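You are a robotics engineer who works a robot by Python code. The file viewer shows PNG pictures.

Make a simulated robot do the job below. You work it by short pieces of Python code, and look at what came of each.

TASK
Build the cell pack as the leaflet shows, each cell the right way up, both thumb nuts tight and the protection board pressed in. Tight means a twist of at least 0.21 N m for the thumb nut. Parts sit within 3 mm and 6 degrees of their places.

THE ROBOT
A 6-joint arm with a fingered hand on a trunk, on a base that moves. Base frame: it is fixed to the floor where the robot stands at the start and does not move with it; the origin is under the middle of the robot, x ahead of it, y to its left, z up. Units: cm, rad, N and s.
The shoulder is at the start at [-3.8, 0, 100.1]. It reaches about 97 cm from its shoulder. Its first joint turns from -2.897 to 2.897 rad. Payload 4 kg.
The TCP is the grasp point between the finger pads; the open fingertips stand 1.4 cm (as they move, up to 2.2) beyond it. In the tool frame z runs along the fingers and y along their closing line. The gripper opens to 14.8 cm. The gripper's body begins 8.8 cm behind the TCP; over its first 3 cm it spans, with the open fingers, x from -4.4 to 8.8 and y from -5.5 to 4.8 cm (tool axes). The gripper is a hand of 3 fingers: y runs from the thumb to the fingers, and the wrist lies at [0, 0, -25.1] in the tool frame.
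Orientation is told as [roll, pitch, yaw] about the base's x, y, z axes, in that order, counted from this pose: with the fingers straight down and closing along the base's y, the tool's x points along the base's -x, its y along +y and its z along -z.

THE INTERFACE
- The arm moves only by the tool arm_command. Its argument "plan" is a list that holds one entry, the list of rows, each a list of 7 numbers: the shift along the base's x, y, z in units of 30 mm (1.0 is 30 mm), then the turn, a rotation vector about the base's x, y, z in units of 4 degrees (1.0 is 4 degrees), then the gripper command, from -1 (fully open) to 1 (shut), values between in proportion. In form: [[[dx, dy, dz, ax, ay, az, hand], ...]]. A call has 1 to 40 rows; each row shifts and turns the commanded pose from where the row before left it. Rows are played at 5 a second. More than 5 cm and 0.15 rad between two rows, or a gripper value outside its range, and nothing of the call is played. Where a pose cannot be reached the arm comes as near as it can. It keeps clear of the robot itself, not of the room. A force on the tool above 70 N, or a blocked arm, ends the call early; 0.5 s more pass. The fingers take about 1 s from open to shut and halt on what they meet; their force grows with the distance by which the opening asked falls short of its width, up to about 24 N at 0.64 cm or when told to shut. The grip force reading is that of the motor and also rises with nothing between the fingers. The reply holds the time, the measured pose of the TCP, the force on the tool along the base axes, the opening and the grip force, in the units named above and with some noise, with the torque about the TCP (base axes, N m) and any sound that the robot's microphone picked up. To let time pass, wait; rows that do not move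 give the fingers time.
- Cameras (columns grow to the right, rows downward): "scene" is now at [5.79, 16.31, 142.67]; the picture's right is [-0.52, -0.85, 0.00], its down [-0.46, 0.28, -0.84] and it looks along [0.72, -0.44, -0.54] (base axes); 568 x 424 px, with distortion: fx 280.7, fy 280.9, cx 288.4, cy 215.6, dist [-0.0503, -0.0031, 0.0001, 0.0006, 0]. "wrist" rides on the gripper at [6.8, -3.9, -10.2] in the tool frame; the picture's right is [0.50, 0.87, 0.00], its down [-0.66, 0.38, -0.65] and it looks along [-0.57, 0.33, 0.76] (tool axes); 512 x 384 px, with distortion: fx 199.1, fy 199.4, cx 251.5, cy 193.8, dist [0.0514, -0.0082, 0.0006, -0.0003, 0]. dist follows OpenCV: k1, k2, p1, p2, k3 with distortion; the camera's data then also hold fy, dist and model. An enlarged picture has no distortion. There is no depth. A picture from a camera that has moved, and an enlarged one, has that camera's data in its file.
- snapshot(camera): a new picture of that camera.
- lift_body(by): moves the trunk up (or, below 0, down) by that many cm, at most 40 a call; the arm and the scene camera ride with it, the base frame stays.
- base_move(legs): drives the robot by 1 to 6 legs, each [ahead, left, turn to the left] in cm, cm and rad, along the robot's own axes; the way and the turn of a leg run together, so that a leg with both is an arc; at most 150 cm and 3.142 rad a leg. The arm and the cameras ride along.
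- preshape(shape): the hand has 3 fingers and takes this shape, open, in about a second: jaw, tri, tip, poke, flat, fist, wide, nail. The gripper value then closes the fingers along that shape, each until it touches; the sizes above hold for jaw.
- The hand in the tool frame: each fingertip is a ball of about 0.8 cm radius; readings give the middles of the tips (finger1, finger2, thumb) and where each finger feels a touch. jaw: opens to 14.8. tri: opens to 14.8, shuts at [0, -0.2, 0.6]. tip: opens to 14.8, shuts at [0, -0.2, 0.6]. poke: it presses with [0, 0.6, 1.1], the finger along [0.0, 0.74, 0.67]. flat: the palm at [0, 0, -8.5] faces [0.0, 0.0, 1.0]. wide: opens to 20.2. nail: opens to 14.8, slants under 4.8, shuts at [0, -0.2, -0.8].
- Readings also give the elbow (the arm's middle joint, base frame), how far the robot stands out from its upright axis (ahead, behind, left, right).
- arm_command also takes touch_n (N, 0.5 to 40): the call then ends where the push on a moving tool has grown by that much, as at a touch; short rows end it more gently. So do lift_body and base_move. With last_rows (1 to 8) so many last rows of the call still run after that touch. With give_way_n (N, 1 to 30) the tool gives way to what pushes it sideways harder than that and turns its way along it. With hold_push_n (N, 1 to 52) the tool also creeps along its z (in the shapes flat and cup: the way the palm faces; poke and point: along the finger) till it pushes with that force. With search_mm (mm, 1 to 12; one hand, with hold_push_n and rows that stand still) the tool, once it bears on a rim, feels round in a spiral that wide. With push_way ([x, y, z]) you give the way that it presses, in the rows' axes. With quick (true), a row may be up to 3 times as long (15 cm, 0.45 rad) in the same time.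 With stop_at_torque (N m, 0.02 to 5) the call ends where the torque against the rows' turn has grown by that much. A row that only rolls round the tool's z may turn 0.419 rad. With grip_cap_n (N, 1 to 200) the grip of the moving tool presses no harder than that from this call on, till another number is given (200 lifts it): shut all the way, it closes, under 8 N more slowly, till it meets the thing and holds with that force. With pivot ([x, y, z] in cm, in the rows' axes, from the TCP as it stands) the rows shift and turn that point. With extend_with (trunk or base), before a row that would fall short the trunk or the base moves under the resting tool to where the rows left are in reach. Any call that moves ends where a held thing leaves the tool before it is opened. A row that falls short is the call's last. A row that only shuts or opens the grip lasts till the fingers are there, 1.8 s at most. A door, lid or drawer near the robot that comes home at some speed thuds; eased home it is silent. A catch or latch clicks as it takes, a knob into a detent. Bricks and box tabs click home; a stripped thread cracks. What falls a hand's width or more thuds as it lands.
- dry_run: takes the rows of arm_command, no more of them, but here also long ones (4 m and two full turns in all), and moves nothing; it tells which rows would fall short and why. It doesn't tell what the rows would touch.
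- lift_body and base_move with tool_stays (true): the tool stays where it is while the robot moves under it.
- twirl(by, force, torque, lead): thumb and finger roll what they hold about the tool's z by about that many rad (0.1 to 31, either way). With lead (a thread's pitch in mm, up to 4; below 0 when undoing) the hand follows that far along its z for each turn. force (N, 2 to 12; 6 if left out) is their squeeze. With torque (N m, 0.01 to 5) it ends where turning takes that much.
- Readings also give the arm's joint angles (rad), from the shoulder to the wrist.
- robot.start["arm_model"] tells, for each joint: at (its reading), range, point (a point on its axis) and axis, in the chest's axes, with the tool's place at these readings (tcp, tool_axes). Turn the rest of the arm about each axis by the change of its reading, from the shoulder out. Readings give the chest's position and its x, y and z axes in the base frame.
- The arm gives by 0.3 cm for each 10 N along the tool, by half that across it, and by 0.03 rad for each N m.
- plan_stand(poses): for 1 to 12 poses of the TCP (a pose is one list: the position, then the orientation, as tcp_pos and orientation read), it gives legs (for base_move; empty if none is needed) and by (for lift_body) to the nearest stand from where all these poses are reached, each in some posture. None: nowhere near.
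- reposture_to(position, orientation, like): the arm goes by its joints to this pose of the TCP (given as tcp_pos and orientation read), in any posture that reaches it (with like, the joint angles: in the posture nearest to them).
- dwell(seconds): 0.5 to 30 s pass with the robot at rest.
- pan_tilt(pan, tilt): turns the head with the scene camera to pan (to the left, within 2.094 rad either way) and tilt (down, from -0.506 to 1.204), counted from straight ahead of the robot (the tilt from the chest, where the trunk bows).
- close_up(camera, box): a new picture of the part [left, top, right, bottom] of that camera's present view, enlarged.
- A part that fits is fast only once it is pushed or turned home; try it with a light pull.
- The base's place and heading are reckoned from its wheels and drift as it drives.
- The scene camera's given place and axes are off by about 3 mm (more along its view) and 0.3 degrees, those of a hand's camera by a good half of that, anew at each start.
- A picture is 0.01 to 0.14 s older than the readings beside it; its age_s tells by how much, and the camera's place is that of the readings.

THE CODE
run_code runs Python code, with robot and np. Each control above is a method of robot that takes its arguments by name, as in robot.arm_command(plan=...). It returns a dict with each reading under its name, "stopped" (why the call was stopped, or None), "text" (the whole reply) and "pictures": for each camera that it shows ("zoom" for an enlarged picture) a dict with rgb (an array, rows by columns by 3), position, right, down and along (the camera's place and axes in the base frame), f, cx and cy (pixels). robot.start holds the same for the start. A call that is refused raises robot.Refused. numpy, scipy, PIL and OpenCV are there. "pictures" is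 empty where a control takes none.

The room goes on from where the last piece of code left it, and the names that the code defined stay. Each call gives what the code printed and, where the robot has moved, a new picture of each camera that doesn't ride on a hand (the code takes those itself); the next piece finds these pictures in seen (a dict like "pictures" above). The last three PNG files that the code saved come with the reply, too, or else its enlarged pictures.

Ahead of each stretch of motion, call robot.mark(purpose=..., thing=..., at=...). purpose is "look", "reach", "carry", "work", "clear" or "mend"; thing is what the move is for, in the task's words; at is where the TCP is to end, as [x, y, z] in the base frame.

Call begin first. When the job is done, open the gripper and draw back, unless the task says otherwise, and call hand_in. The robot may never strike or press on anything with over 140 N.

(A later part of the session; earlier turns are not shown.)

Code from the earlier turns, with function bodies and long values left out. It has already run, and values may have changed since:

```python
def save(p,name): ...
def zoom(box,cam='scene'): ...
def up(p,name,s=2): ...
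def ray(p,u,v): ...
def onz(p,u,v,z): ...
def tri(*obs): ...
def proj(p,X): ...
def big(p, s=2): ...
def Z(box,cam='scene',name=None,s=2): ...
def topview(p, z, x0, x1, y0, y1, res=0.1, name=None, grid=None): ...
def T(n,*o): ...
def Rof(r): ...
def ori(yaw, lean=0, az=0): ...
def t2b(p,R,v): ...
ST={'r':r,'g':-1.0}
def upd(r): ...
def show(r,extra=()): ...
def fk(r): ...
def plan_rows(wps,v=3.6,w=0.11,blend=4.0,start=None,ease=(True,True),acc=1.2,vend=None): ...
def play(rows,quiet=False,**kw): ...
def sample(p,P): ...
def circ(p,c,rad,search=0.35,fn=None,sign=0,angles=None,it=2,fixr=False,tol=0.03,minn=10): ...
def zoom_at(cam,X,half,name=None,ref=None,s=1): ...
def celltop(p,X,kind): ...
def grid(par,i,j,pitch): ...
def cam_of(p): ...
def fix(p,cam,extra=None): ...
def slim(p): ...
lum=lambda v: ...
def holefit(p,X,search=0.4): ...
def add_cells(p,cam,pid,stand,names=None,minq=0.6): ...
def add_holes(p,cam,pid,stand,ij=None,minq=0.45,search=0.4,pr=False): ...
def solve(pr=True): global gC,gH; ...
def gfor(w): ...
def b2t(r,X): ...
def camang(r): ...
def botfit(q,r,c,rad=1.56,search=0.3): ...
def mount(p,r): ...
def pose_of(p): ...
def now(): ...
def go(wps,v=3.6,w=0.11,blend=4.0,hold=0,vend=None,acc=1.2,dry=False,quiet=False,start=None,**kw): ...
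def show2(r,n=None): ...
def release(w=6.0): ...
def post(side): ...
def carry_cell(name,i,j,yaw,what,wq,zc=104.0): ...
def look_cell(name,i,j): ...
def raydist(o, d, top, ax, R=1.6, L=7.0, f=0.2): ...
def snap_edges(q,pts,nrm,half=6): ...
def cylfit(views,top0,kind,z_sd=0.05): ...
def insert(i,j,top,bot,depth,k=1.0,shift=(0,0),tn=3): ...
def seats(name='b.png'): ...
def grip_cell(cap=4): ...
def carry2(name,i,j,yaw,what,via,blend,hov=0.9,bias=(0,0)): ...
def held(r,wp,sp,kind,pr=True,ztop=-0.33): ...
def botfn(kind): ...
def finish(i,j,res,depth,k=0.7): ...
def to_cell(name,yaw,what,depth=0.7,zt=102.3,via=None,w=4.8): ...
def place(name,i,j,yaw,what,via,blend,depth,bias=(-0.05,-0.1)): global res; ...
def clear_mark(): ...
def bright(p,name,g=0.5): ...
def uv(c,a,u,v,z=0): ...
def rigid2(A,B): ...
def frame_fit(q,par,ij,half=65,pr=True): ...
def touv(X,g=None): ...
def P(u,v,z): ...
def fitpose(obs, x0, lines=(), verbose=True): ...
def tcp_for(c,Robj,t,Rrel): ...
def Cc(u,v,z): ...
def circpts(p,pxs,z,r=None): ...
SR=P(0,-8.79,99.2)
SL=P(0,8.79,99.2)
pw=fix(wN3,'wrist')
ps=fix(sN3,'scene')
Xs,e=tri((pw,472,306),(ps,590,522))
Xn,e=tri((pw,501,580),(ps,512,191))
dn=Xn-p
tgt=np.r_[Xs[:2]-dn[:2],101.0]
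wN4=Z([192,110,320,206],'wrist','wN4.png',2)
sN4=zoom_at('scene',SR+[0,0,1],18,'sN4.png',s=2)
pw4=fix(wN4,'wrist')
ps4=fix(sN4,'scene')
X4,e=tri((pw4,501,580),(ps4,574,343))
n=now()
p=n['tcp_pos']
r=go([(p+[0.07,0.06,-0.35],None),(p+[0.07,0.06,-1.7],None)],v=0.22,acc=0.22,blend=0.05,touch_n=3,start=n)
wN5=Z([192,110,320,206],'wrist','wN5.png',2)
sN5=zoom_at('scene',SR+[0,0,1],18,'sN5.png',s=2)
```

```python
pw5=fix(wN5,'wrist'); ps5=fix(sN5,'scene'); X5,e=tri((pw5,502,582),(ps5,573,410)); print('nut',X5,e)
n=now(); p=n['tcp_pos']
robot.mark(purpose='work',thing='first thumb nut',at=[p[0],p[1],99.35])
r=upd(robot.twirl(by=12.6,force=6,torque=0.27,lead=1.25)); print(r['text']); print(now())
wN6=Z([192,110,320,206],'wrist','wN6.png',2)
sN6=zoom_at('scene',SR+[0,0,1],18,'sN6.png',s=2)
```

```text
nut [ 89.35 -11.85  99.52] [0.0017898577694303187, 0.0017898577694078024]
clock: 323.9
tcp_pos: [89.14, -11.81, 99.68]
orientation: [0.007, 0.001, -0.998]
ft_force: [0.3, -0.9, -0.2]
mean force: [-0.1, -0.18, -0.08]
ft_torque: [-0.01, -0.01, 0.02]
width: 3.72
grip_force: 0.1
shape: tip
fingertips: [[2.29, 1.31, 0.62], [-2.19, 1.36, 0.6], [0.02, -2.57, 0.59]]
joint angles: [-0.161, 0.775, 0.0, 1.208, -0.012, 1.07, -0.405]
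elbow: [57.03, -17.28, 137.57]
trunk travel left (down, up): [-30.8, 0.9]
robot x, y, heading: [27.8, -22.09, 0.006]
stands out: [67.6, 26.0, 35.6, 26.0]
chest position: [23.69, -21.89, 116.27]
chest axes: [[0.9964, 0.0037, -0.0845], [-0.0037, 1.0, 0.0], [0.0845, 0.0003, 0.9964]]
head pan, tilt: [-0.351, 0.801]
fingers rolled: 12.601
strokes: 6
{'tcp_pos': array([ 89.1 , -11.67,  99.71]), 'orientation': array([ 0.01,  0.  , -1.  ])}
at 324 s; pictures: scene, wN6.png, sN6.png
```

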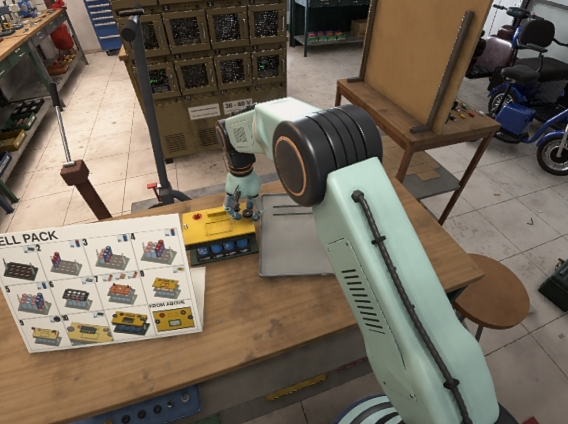

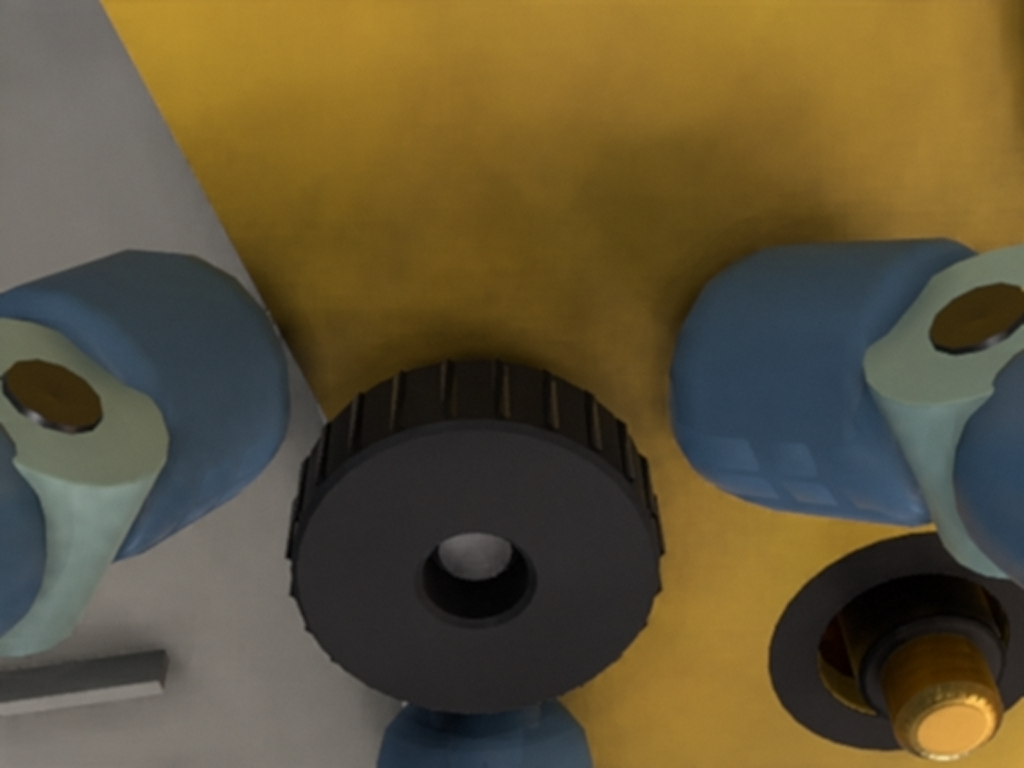

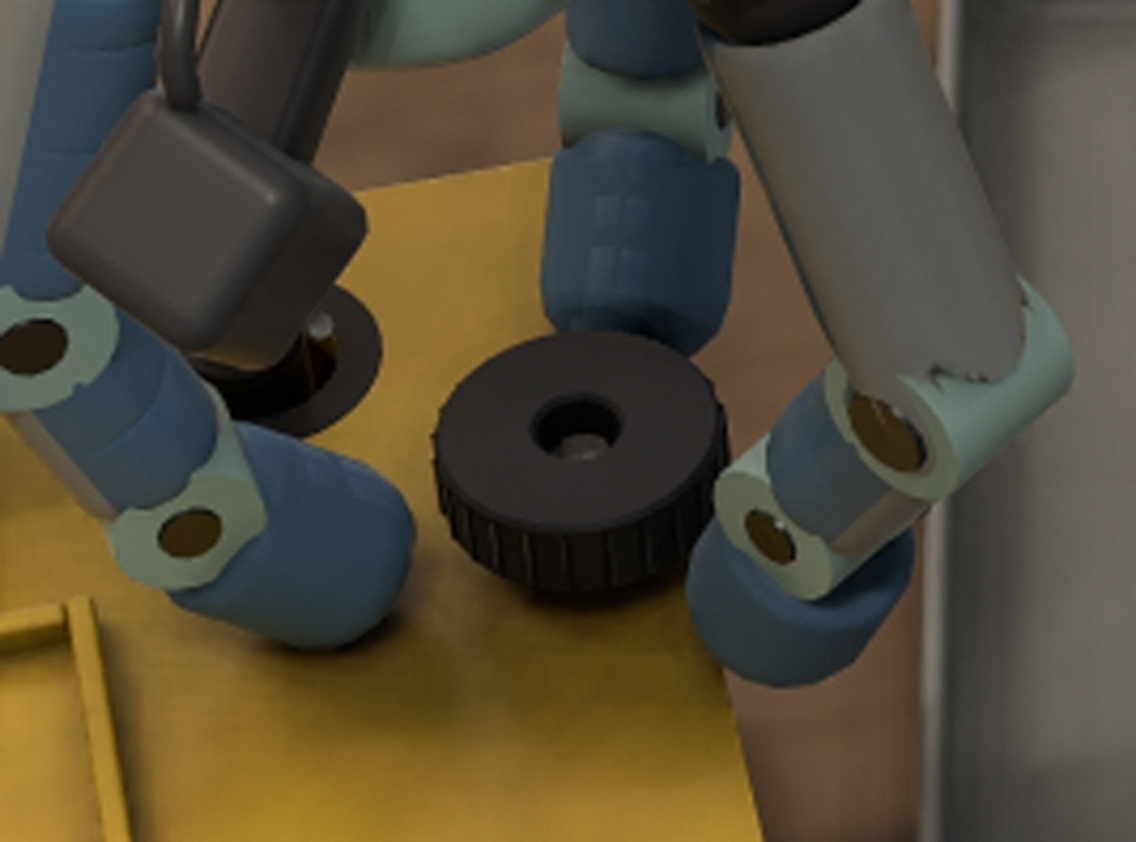

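```python
def zon_axis(p,px,xy,r=0):
    o,d=ray(p,*px); h=d[:2]/np.linalg.norm(d[:2]); t=((np.array(xy)-r*h-o[:2])@h)/np.linalg.norm(d[:2]); return o[2]+t*d[2]
ps6=fix(sN6,'scene'); ax=np.array([88.96,-11.81])
print('stud top',zon_axis(ps,(590,522),ax),'cover hole',zon_axis(ps,(603,608),ax))
print('nut top before',zon_axis(ps5,(573,410),ax),'now',zon_axis(ps6,(578,427),ax),'front top edge',zon_axis(ps6,(585,531),ax,1.5),'front bottom edge',zon_axis(ps6,(589,593),ax,1.5))
q=zoom_at('scene',SR+[0,0,-0.5],9,None,s=2); bright(q,'a.png',0.5)
```

```text
stud top 99.25322120599049 cover hole 97.94786075111256
nut top before 99.90387315853151 now 99.64294243893634 front top edge 99.62029808050526 front bottom edge 98.69982991592602
at 324 s; pictures: a.png
```

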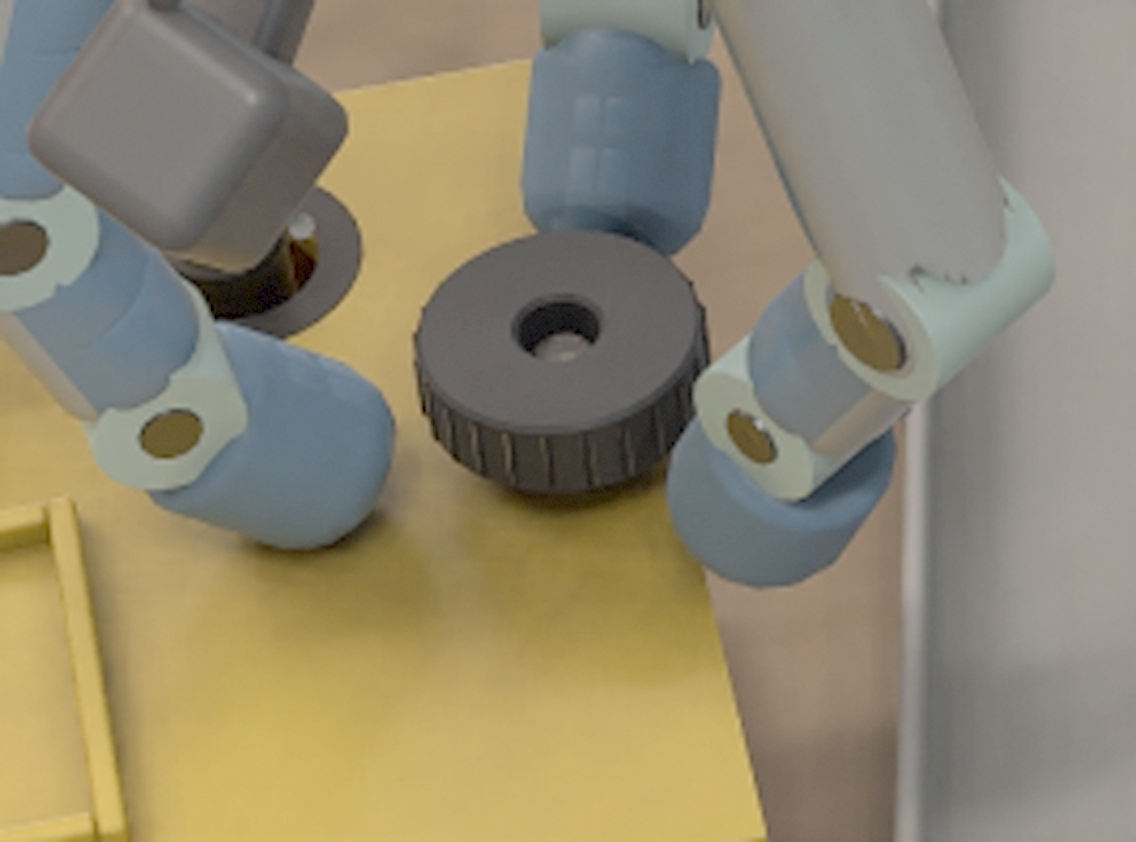

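```python
r=upd(robot.twirl(by=23,force=8,torque=0.28,lead=0.9)); print(r['text']); print(now())
wN7=Z([192,110,320,206],'wrist','wN7.png',2)
sN7=zoom_at('scene',SR+[0,0,1],18,'sN7.png',s=2)
```

```text
clock: 396.4
tcp_pos: [89.11, -11.79, 99.53]
orientation: [-0.001, -0.005, -2.086]
ft_force: [-1.0, -0.4, -0.5]
mean force: [0.98, -0.38, -0.1]
ft_torque: [0.0, 0.01, 0.0]
width: 3.42
grip_force: 0.1
shape: tip
fingertips: [[1.87, 1.21, 0.48], [-1.92, 1.17, 0.58], [-0.05, -2.29, 0.56]]
touch: [[1.96, 0.66, 1.4], -, -]
joint angles: [-0.161, 0.784, 0.0, 1.194, -0.017, 1.086, 0.688]
elbow: [57.48, -17.04, 137.39]
trunk travel left (down, up): [-30.8, 0.9]
robot x, y, heading: [27.8, -22.09, 0.006]
stands out: [67.4, 26.0, 35.6, 26.0]
chest position: [23.69, -21.89, 116.27]
chest axes: [[0.9964, 0.0037, -0.0845], [-0.0037, 1.0, 0.0], [0.0845, 0.0003, 0.9964]]
head pan, tilt: [-0.351, 0.801]
fingers rolled: 13.648
strokes: 8
{'tcp_pos': array([ 89.22, -11.72,  99.57]), 'orientation': array([-0.  , -0.  , -2.09])}
at 396 s; pictures: scene, wN7.png, sN7.png
```

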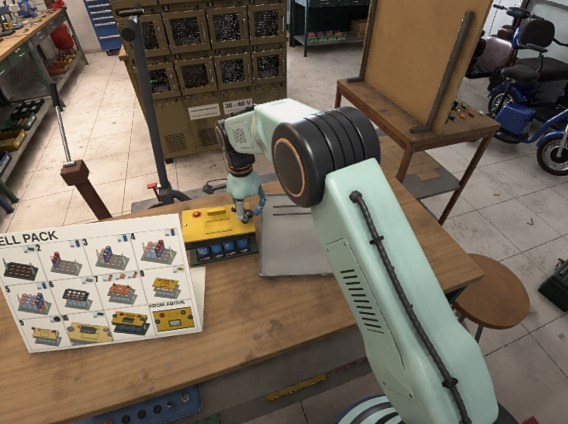

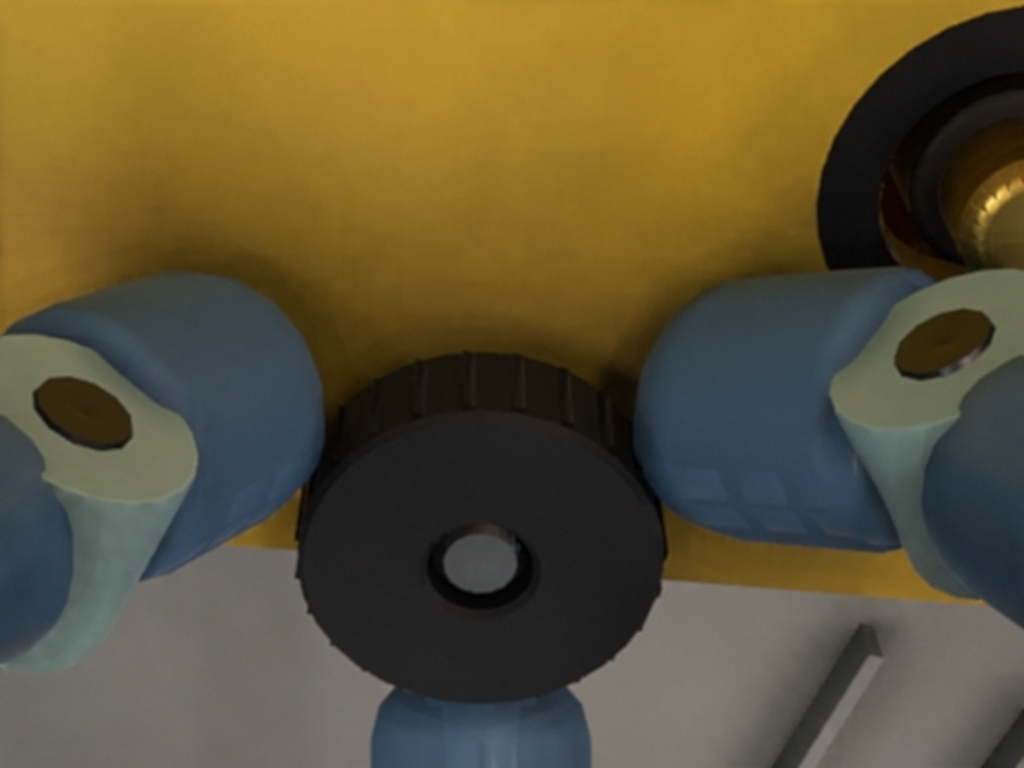

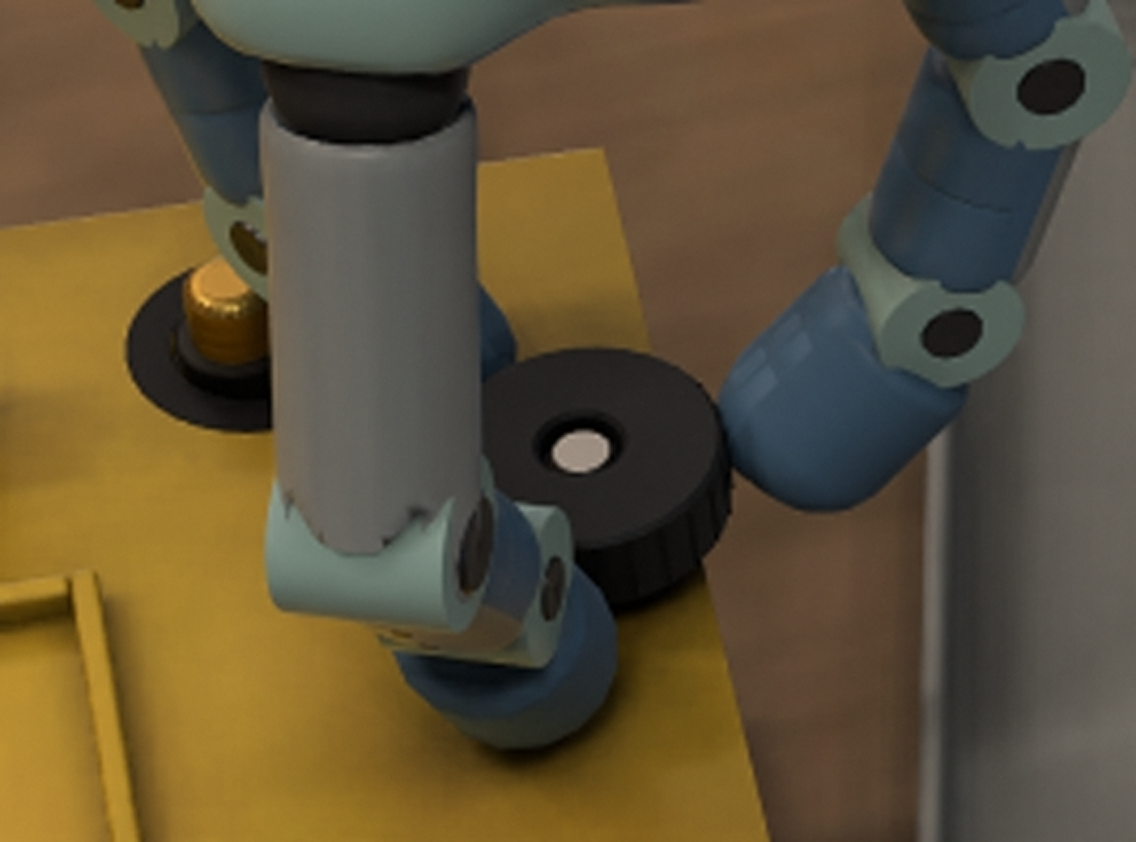

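```python
print(r['stopped']); print({k:r[k] for k in r if k not in ('text','pictures')})
ps7=fix(sN7,'scene'); print('nut top',zon_axis(ps7,(580,444),ax),'stud',zon_axis(ps7,(581,451),ax))
q=zoom_at('scene',P(0,0,97),40,'sP6.png',s=2); p6=fix(q,'scene')
q=zoom_at('scene',SR+[0,0,-0.5],9,None,s=2); bright(q,'a.png',0.5)
```

```text
None
{'stopped': None, 'clock': 396.4, 'tcp_pos': [89.11, -11.79, 99.53], 'orientation': [-0.001, -0.005, -2.086], 'ft_force': [-1.0, -0.4, -0.5], 'mean force': [0.98, -0.38, -0.1], 'ft_torque': [0.0, 0.01, 0.0], 'width': 3.42, 'grip_force': 0.1, 'shape': 'tip', 'fingertips': [[1.87, 1.21, 0.48], [-1.92, 1.17, 0.58], [-0.05, -2.29, 0.56]], 'touch': [[1.96, 0.66, 1.4], None, None], 'joint angles': [-0.161, 0.784, 0.0, 1.194, -0.017, 1.086, 0.688], 'elbow': [57.48, -17.04, 137.39], 'trunk travel left (down, up)': [-30.8, 0.9], 'robot x, y, heading': [27.8, -22.09, 0.006], 'stands out': [67.4, 26.0, 35.6, 26.0], 'chest position': [23.69, -21.89, 116.27], 'chest axes': [[0.9964, 0.0037, -0.0845], [-0.0037, 1.0, 0.0], [0.0845, 0.0003, 0.9964]], 'head pan, tilt': [-0.351, 0.801], 'fingers rolled': 13.648, 'strokes': 8}
nut top 99.36251812300634 stud 99.25771234711897
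at 396 s; pictures: sP6.png, a.png
```

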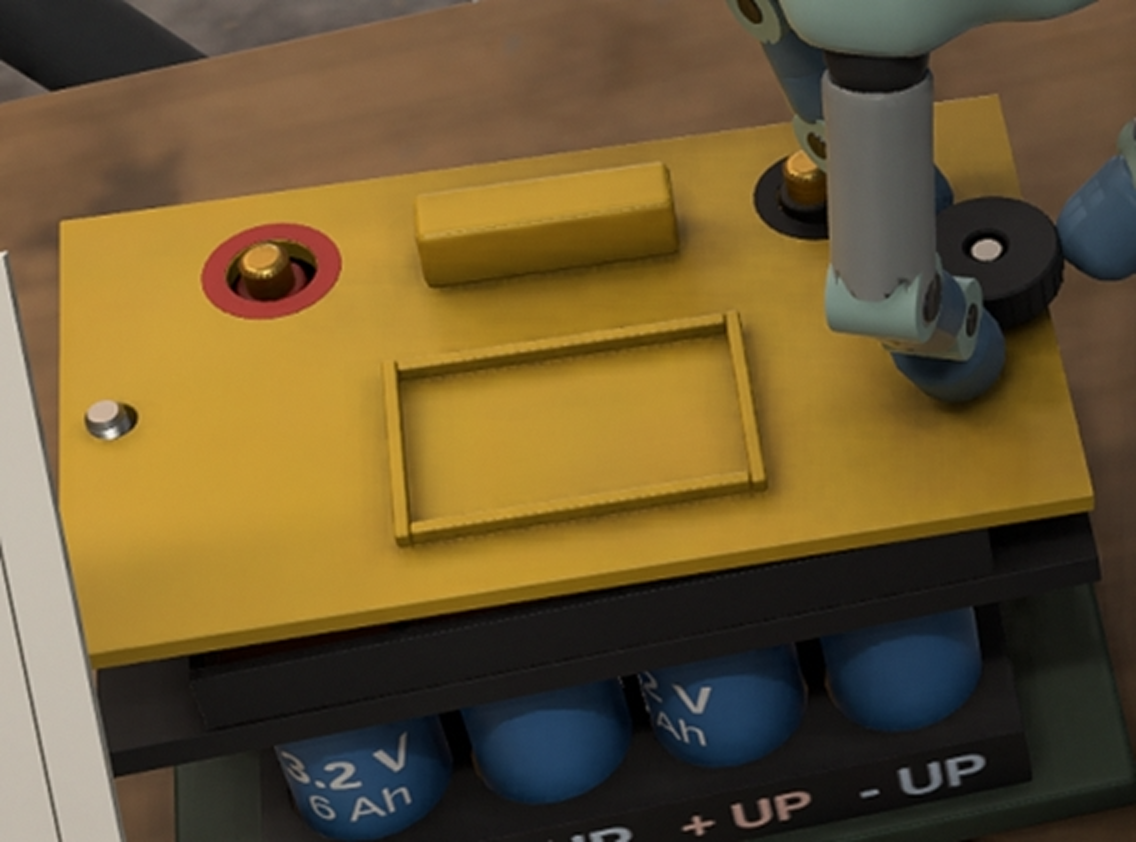

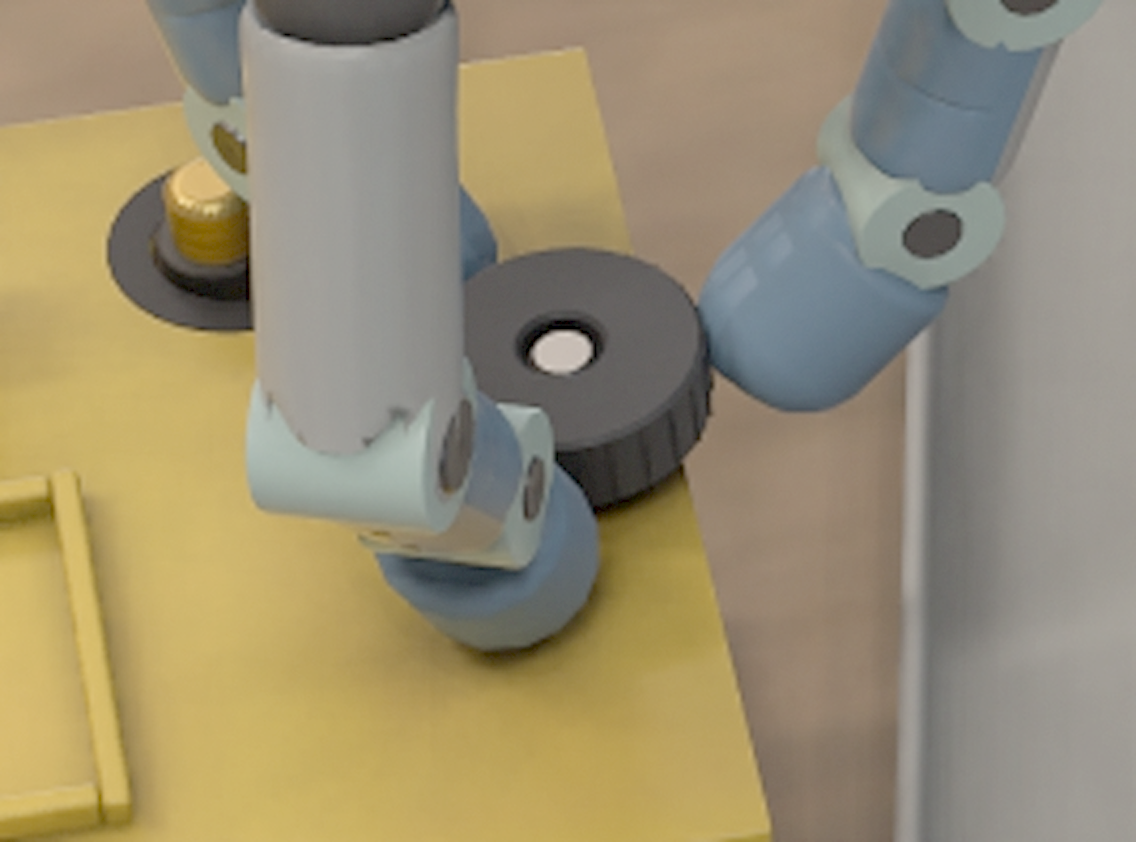

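```python
n=now(); p=n['tcp_pos']; ST['g']=gfor(3.42)
robot.mark(purpose='mend',thing='first thumb nut',at=[p[0]-0.15,p[1],p[2]])
r=play([[-0.05,-0.01,0.0,0,0,0,gfor(3.42)],[0,0,0,0,0,0,1.0]],quiet=True,grip_cap_n=14); show2(r); print(r['fingertips'])
r=play([[0,0,0,0,0,2.0,1.0]]*4+[[0,0,0,0,0,0,1.0]]*2,quiet=True); show2(r); print(r['fingertips'])
q=zoom_at('scene',P(0,0,97),40,'sP7.png',s=2)
wN8=Z([192,110,320,206],'wrist','wN8.png',2)
```

```text
t 397.7 pose [ 88.99 -11.85  99.49] [  -0.17   -0.15 -119.48] F [1.0, -1.0, 1.0] T [0.03, -0.06, -0.02] w 2.74 gf 10.4 stop 
    touch : [[1.5, 0.86, 0.61], [-1.17, 0.71, 0.53], [0.1, -1.38, 0.56]]
[[1.88, 1.1, 0.51], [-1.7, 1.07, 0.47], [-0.03, -1.96, 0.49]]
t 399.0 pose [ 88.94 -11.83  99.45] [  0.3   -0.31 -87.69] F [2.61, -1.39, 0.33] T [0.02, 0.02, -0.08] w 2.76 gf 13.9 stop 
    touch : [[1.38, 0.89, 0.62], [-1.29, 0.78, 0.52], [-0.01, -1.38, 0.55]]
[[1.67, 1.18, 0.53], [-1.89, 0.9, 0.48], [-0.03, -1.89, 0.52]]
at 399 s; pictures: scene, sP7.png, wN8.png
```

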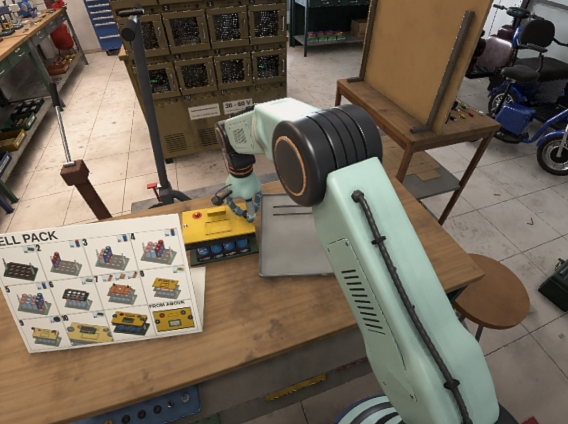

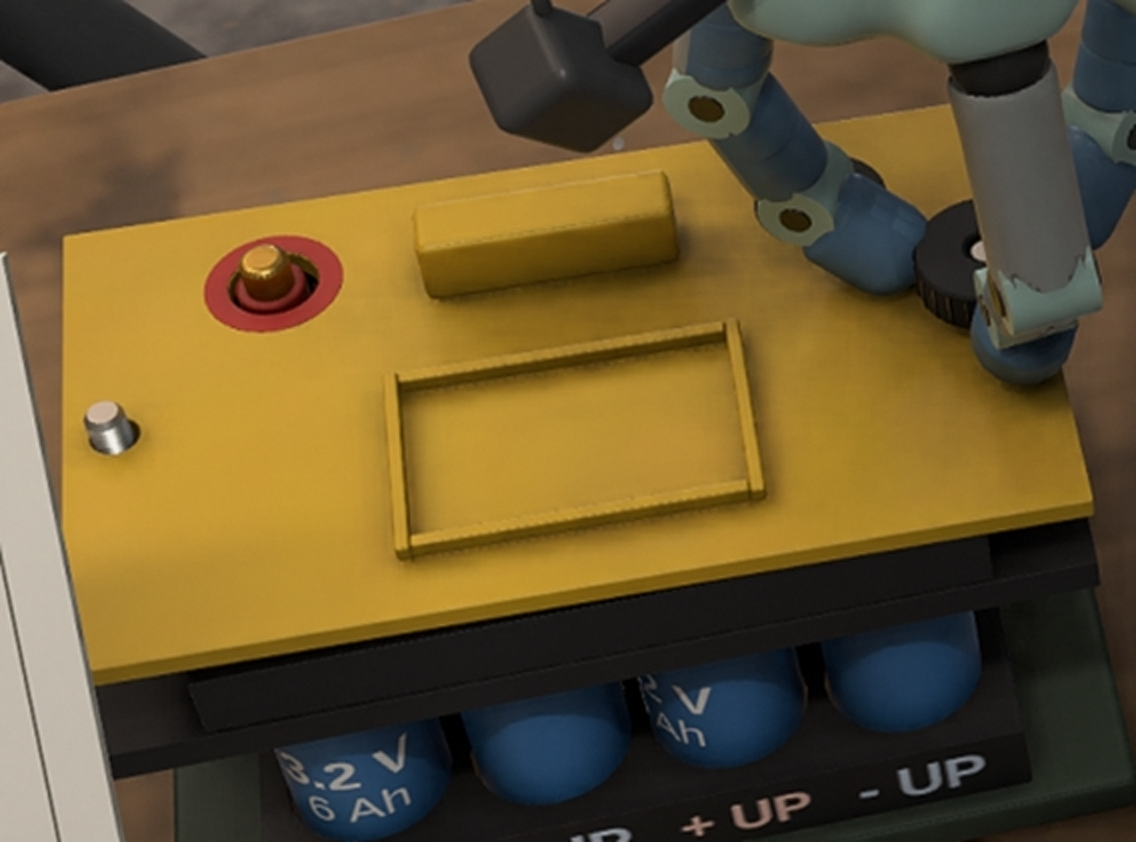

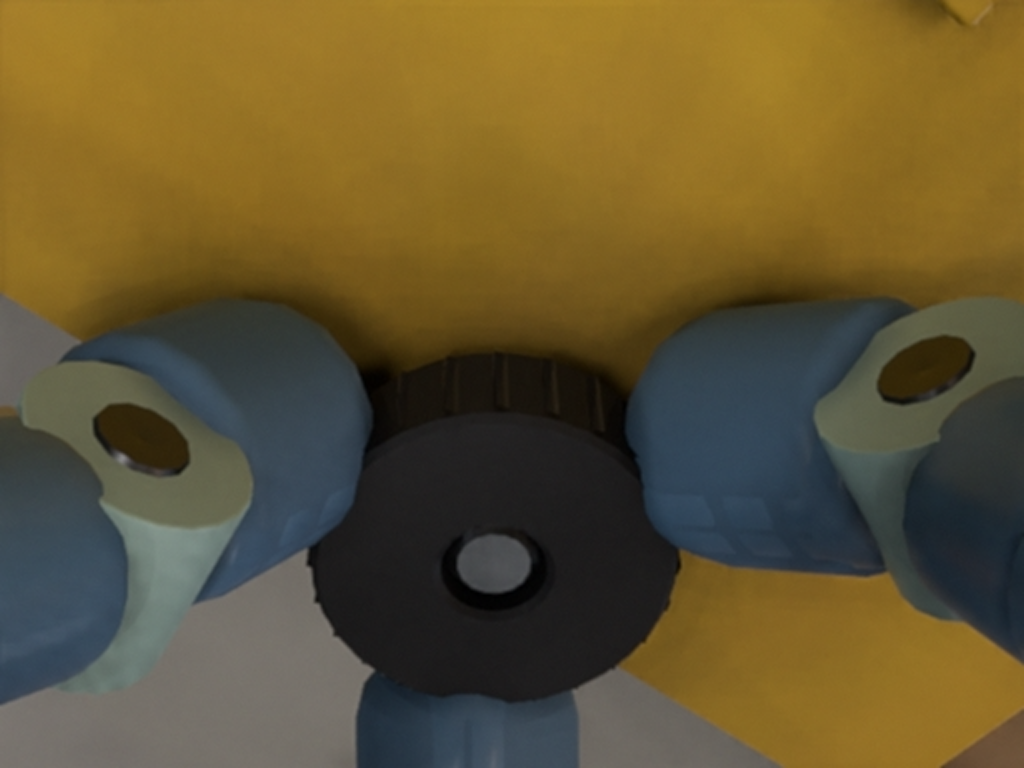

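```python
r=play([[0,0,0,0,0,2.0,1.0]]*5+[[0,0,0,0,0,0,1.0]]*2,quiet=True); show2(r); print(r['fingertips'])
q=zoom_at('scene',P(0,0,97),40,'sP8.png',s=2)
wN9=Z([192,110,320,206],'wrist','wN9.png',2)
```

```text
t 400.6 pose [ 88.99 -11.81  99.51] [  0.11  -0.31 -47.6 ] F [5.86, -0.43, 0.03] T [0.03, -0.05, -0.07] w 2.74 gf 14.2 stop 
    touch : [[1.42, 0.87, 0.58], [-1.22, 0.82, 0.56], [-0.04, -1.39, 0.46]]
[[1.84, 1.23, 0.48], [-1.74, 0.99, 0.47], [-0.03, -1.89, 0.52]]
at 401 s; pictures: scene, sP8.png, wN9.png
```

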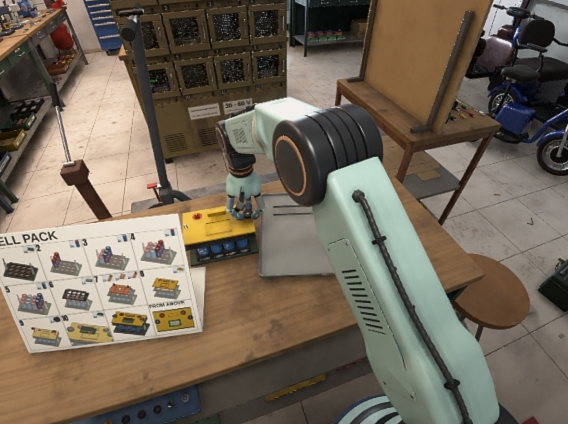

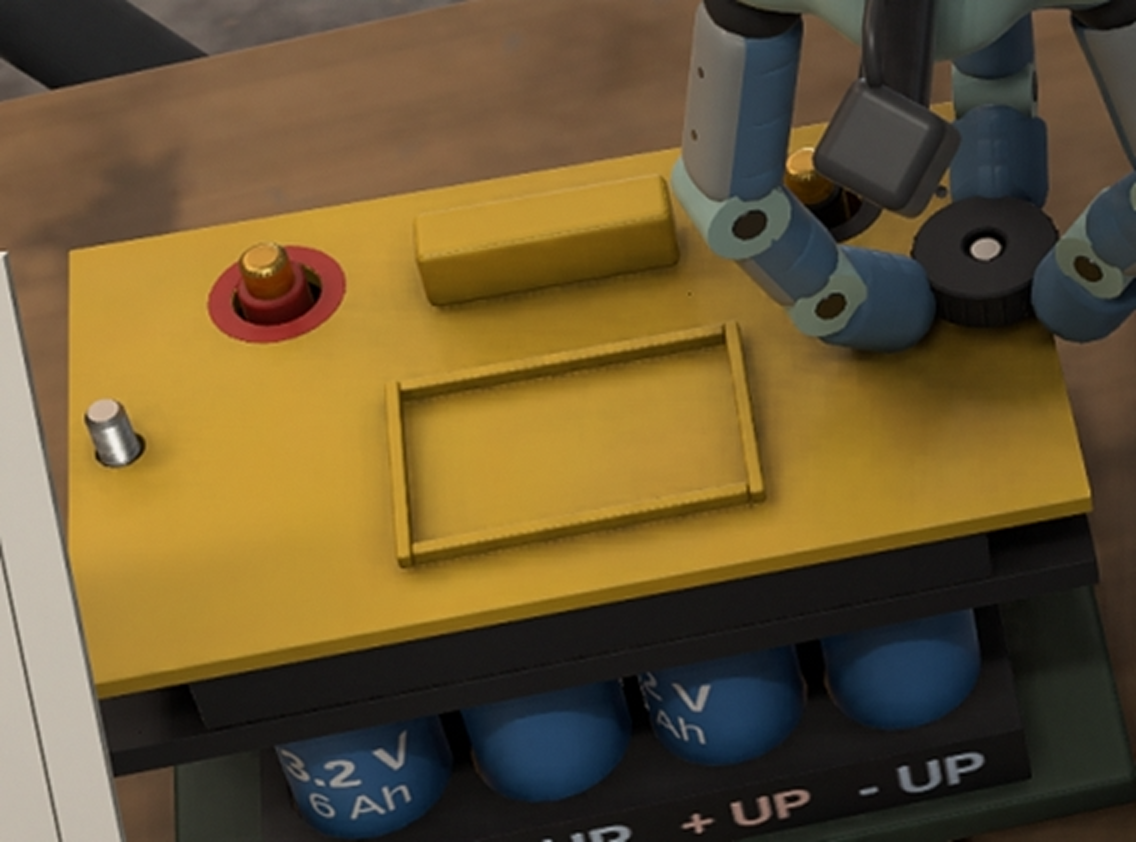

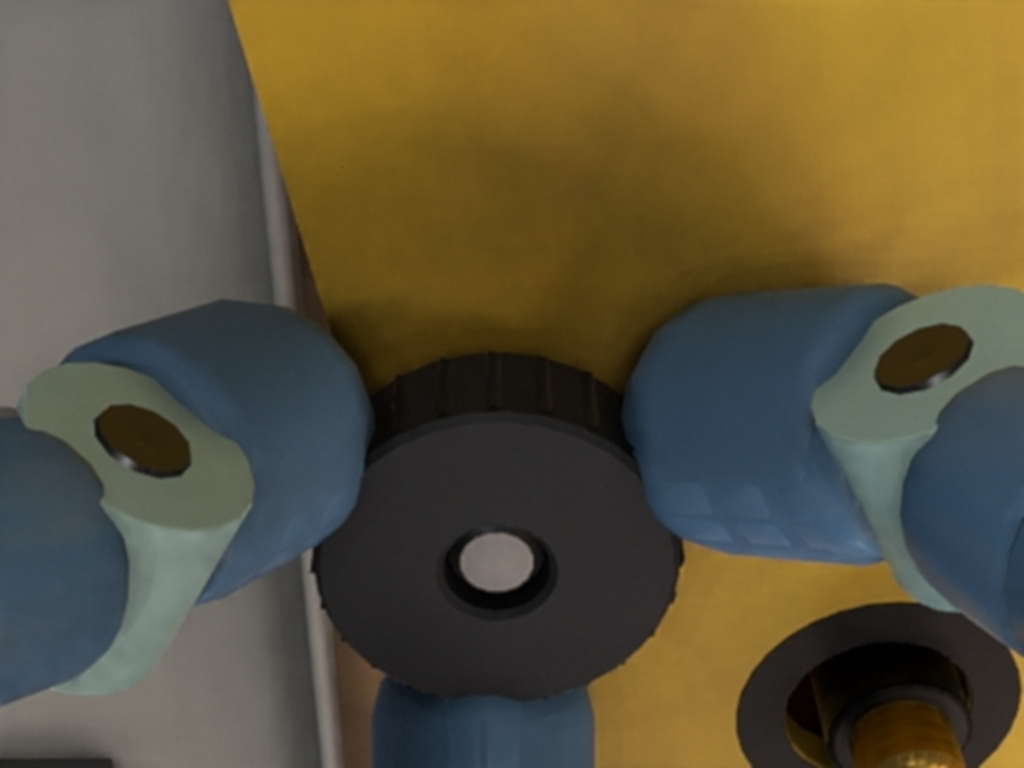

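```python
s=seen['scene']
print('leaflet top',onz(s,179,214,114.7),onz(s,2,236,114.7))
n=now(); p=n['tcp_pos']
robot.mark(purpose='clear',thing='first thumb nut',at=[p[0],p[1],103.5])
r=play([[0.03,0,0,0,0,0,gfor(4.4)]],quiet=True); show2(r); print(r['fingertips'])
n=now(); p=n['tcp_pos']
robot.mark(purpose='reach',thing='second thumb nut',at=[65.47,-50.71,90.0])
r=go([([p[0],p[1],103.6],None),([80,-27,102.5],ori(-49)),([65.5,-50.7,97.5],ori(-50)),([65.5,-50.7,93.8],ori(-50))],v=4.2,acc=1.2,blend=[2,5,3])
print(r['fingertips'])
wO1=Z([128,60,384,252],'wrist','wO1.png',2)
sO1=zoom_at('scene',[67,-44,90],35,'sO1.png',s=2)
sP9=zoom_at('scene',P(0,0,97),40,'sP9.png',s=2)
```

```text
leaflet top [ 78.81   4.02 114.7 ] [ 85.21  40.35 114.7 ]
t 402.7 pose [ 88.99 -11.83  99.54] [  0.23  -0.37 -47.55] F [0.2, -0.2, 1.4] T [0.07, 0.01, -0.01] w 4.58 gf 0.0 stop 
    touch : [[2.92, 1.52, 1.43], None, None]
[[2.94, 1.56, 0.65], [-2.67, 1.45, 0.55], [0.02, -2.95, 0.64]]
t 406.5 pose [ 65.32 -50.74  93.74] [ -0.15  -0.08 -50.31] F [0.3, -0.2, 0.5] T [0.0, 0.01, 0.03] w 4.42 gf 0.1 stop 
[[2.71, 1.52, 0.49], [-2.67, 1.45, 0.55], [0.02, -2.95, 0.64]]
at 406 s; pictures: scene, wO1.png, sO1.png, sP9.png
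```

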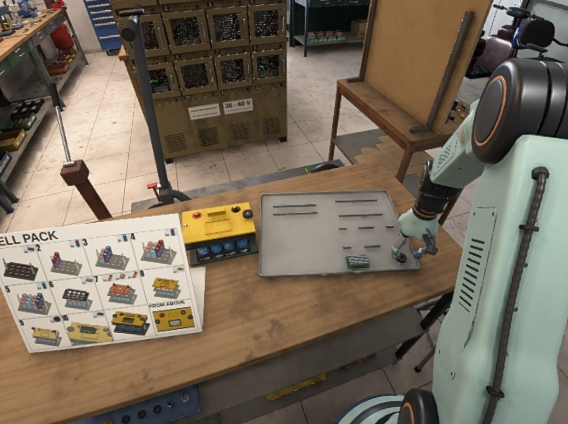

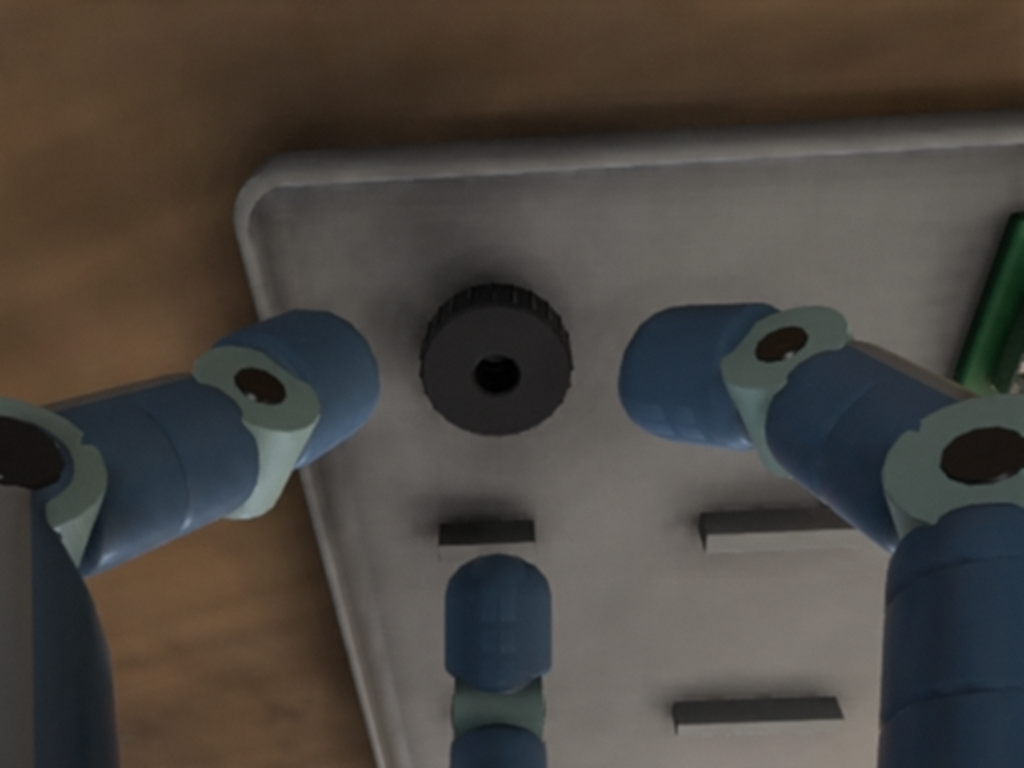

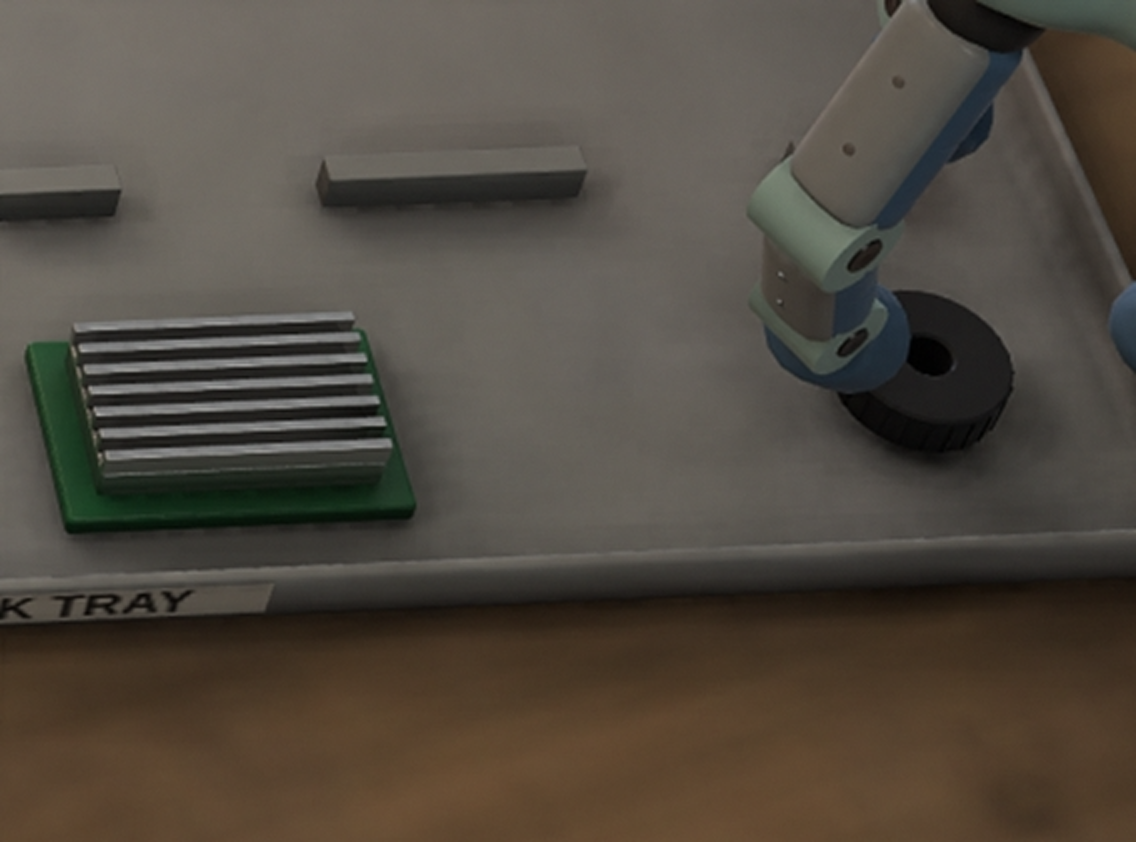

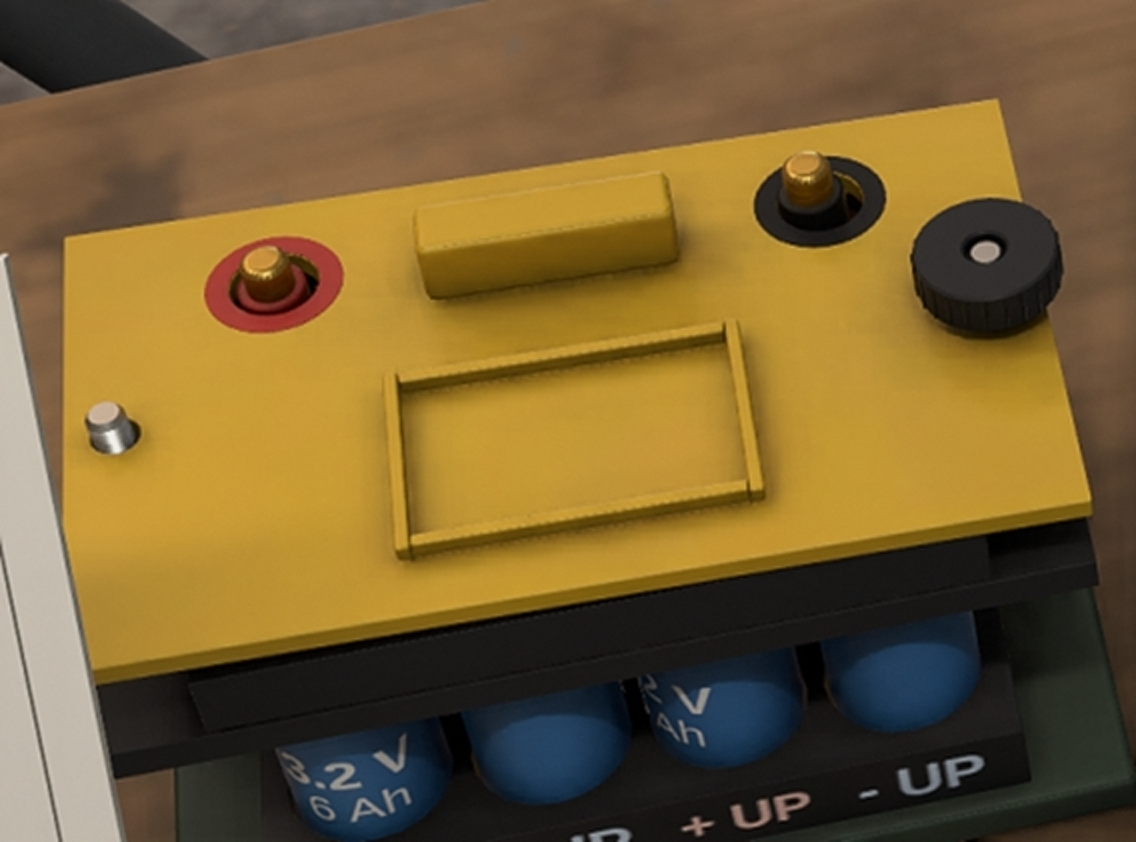

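```python
pw=fix(wO1,'wrist'); c=onz(pw,497,373,89.85); o=circ(pw,c,1.5,0.2,angles=np.arange(-110,75,4)); print(c,o[:3])
c=o[0]
r=go([([c[0],c[1],91.0],ori(-50.0)),([c[0],c[1],89.75],ori(-50.0))],v=1.0,acc=0.5,vend=0.15,blend=0.3,touch_n=2.5)
print(r['fingertips'])
r=play([[0,0,0,0,0,0,1.0]],quiet=True,grip_cap_n=5); show2(r); print(r['fingertips'])
wO2=Z([128,60,384,252],'wrist','wO2.png',2)
```

```text
[ 65.42 -50.78  89.85] (array([ 65.39, -50.81,  89.85]), np.float64(1.4970454861752664), np.float64(1.0))
t 409.0 pose [ 65.68 -50.76  89.95] [ -0.18  -0.03 -49.77] F [-0.7, -0.1, 0.0] T [-0.01, 0.03, -0.01] w 4.42 gf 0.1 stop stopped in row 7: the force on the tool changed by as much as was asked; the commanded pos
    touch : [None, None, [0.01, -3.25, 1.46]]
[[2.56, 1.59, 0.58], [-2.67, 1.45, 0.55], [0.02, -2.95, 0.64]]
t 409.7 pose [ 65.69 -50.76  89.94] [ -0.15  -0.03 -49.77] F [0.2, 0.33, 0.06] T [0.0, 0.01, -0.04] w 3.05 gf 0.0 stop 
[[1.97, 1.24, 0.61], [-1.99, 1.23, 0.59], [0.01, -2.16, 0.58]]
at 410 s; pictures: scene, wO2.png
```

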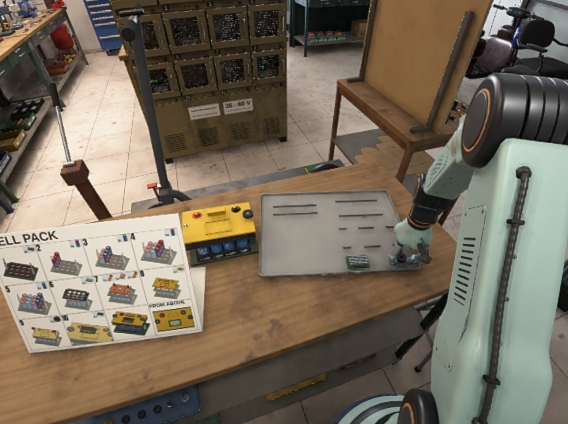

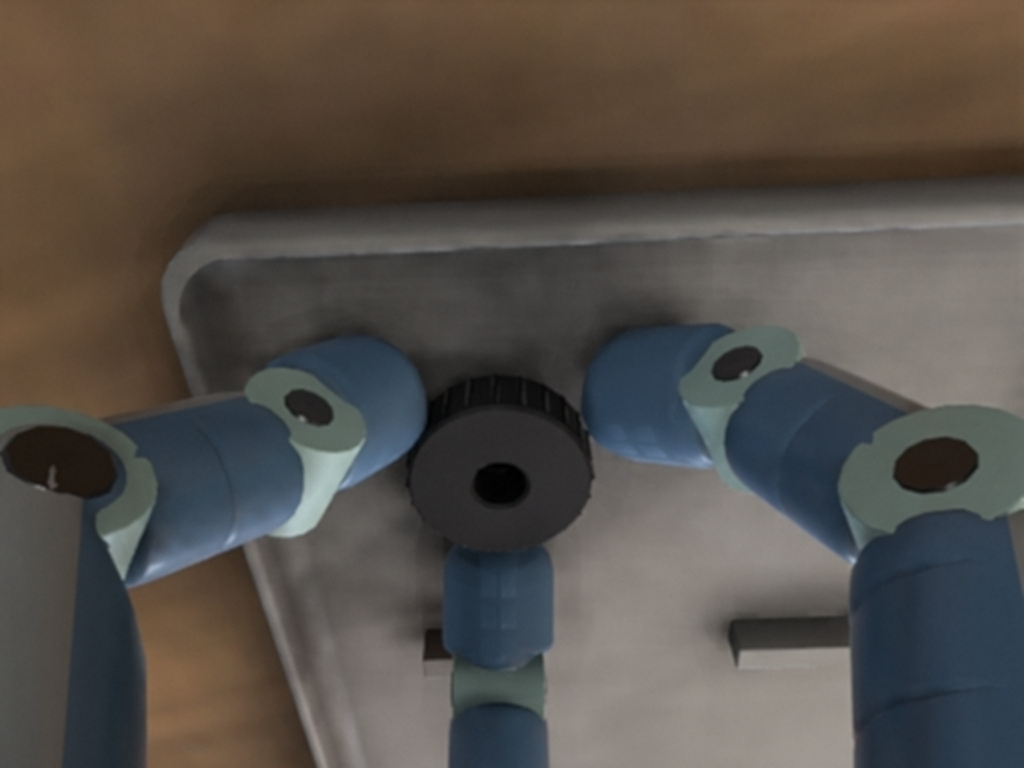

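```python
r=play([[0,0,0,0,0,0,1.0]]*3,quiet=True,grip_cap_n=7); show2(r); print(r['fingertips'])
if r['grip_force']>4 and all(t is not None for t in r['touch']):
    robot.mark(purpose='carry',thing='second thumb nut',at=[SL[0],SL[1],99.9])
    n=now(); p=n['tcp_pos']
    wps=[([p[0],p[1],95.0],None),([82,-22,104.0],ori(-80)),([90.0,-4,104.0],ori(-97)),([SL[0],SL[1],103.9],ori(-100))]
    go(wps,v=3.8,acc=0.9,blend=[3,6,4],vend=0.3,hold=1,dry=True)
    r=go(wps,v=3.8,acc=0.9,blend=[3,6,4],vend=0.3,hold=1)
    print(r['fingertips'],r['joint angles'],r.get("joints allow a turn about the tool's z of"))
    wO3=Z([192,110,320,206],'wrist','wO3.png',2)
    sO3=zoom_at('scene',SL+[0,0,2],18,'sO3.png',s=2)
```

```text
t 410.4 pose [ 65.69 -50.76  89.93] [ -0.15  -0.03 -49.77] F [0.47, 0.06, 0.65] T [0.01, -0.02, 0.01] w 2.82 gf 6.9 stop 
    touch : [[1.36, 0.83, 0.53], [-1.35, 0.8, 0.52], [0.02, -1.42, 0.51]]
[[1.76, 0.94, 0.45], [-1.85, 1.08, 0.53], [0.0, -1.99, 0.46]]
24 every row is in reach
fingertips at the last pose, as now bent (base frame): [[91.8, 7.3, 103.3], [91.3, 3.7, 103.3], [88.6, 6.0, 103.3]]
t 415.4 pose [ 90.51   5.71 103.84] [  0.11   0.02 -99.83] F [0.4, -0.8, -0.2] T [0.03, 0.01, -0.03] w 2.74 gf 7.3 stop 
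    touch : [[1.3, 0.95, 0.54], [-1.32, 0.96, 0.52], [-0.06, -1.25, 0.55]]
[[1.71, 1.14, 0.55], [-1.85, 1.08, 0.53], [-0.08, -1.89, 0.46]] [-0.414, 0.998, 0.0, 0.654, -0.038, 1.412, 0.593] [2.269, -3.491]
at 415 s; pictures: scene, wO3.png, sO3.png
```

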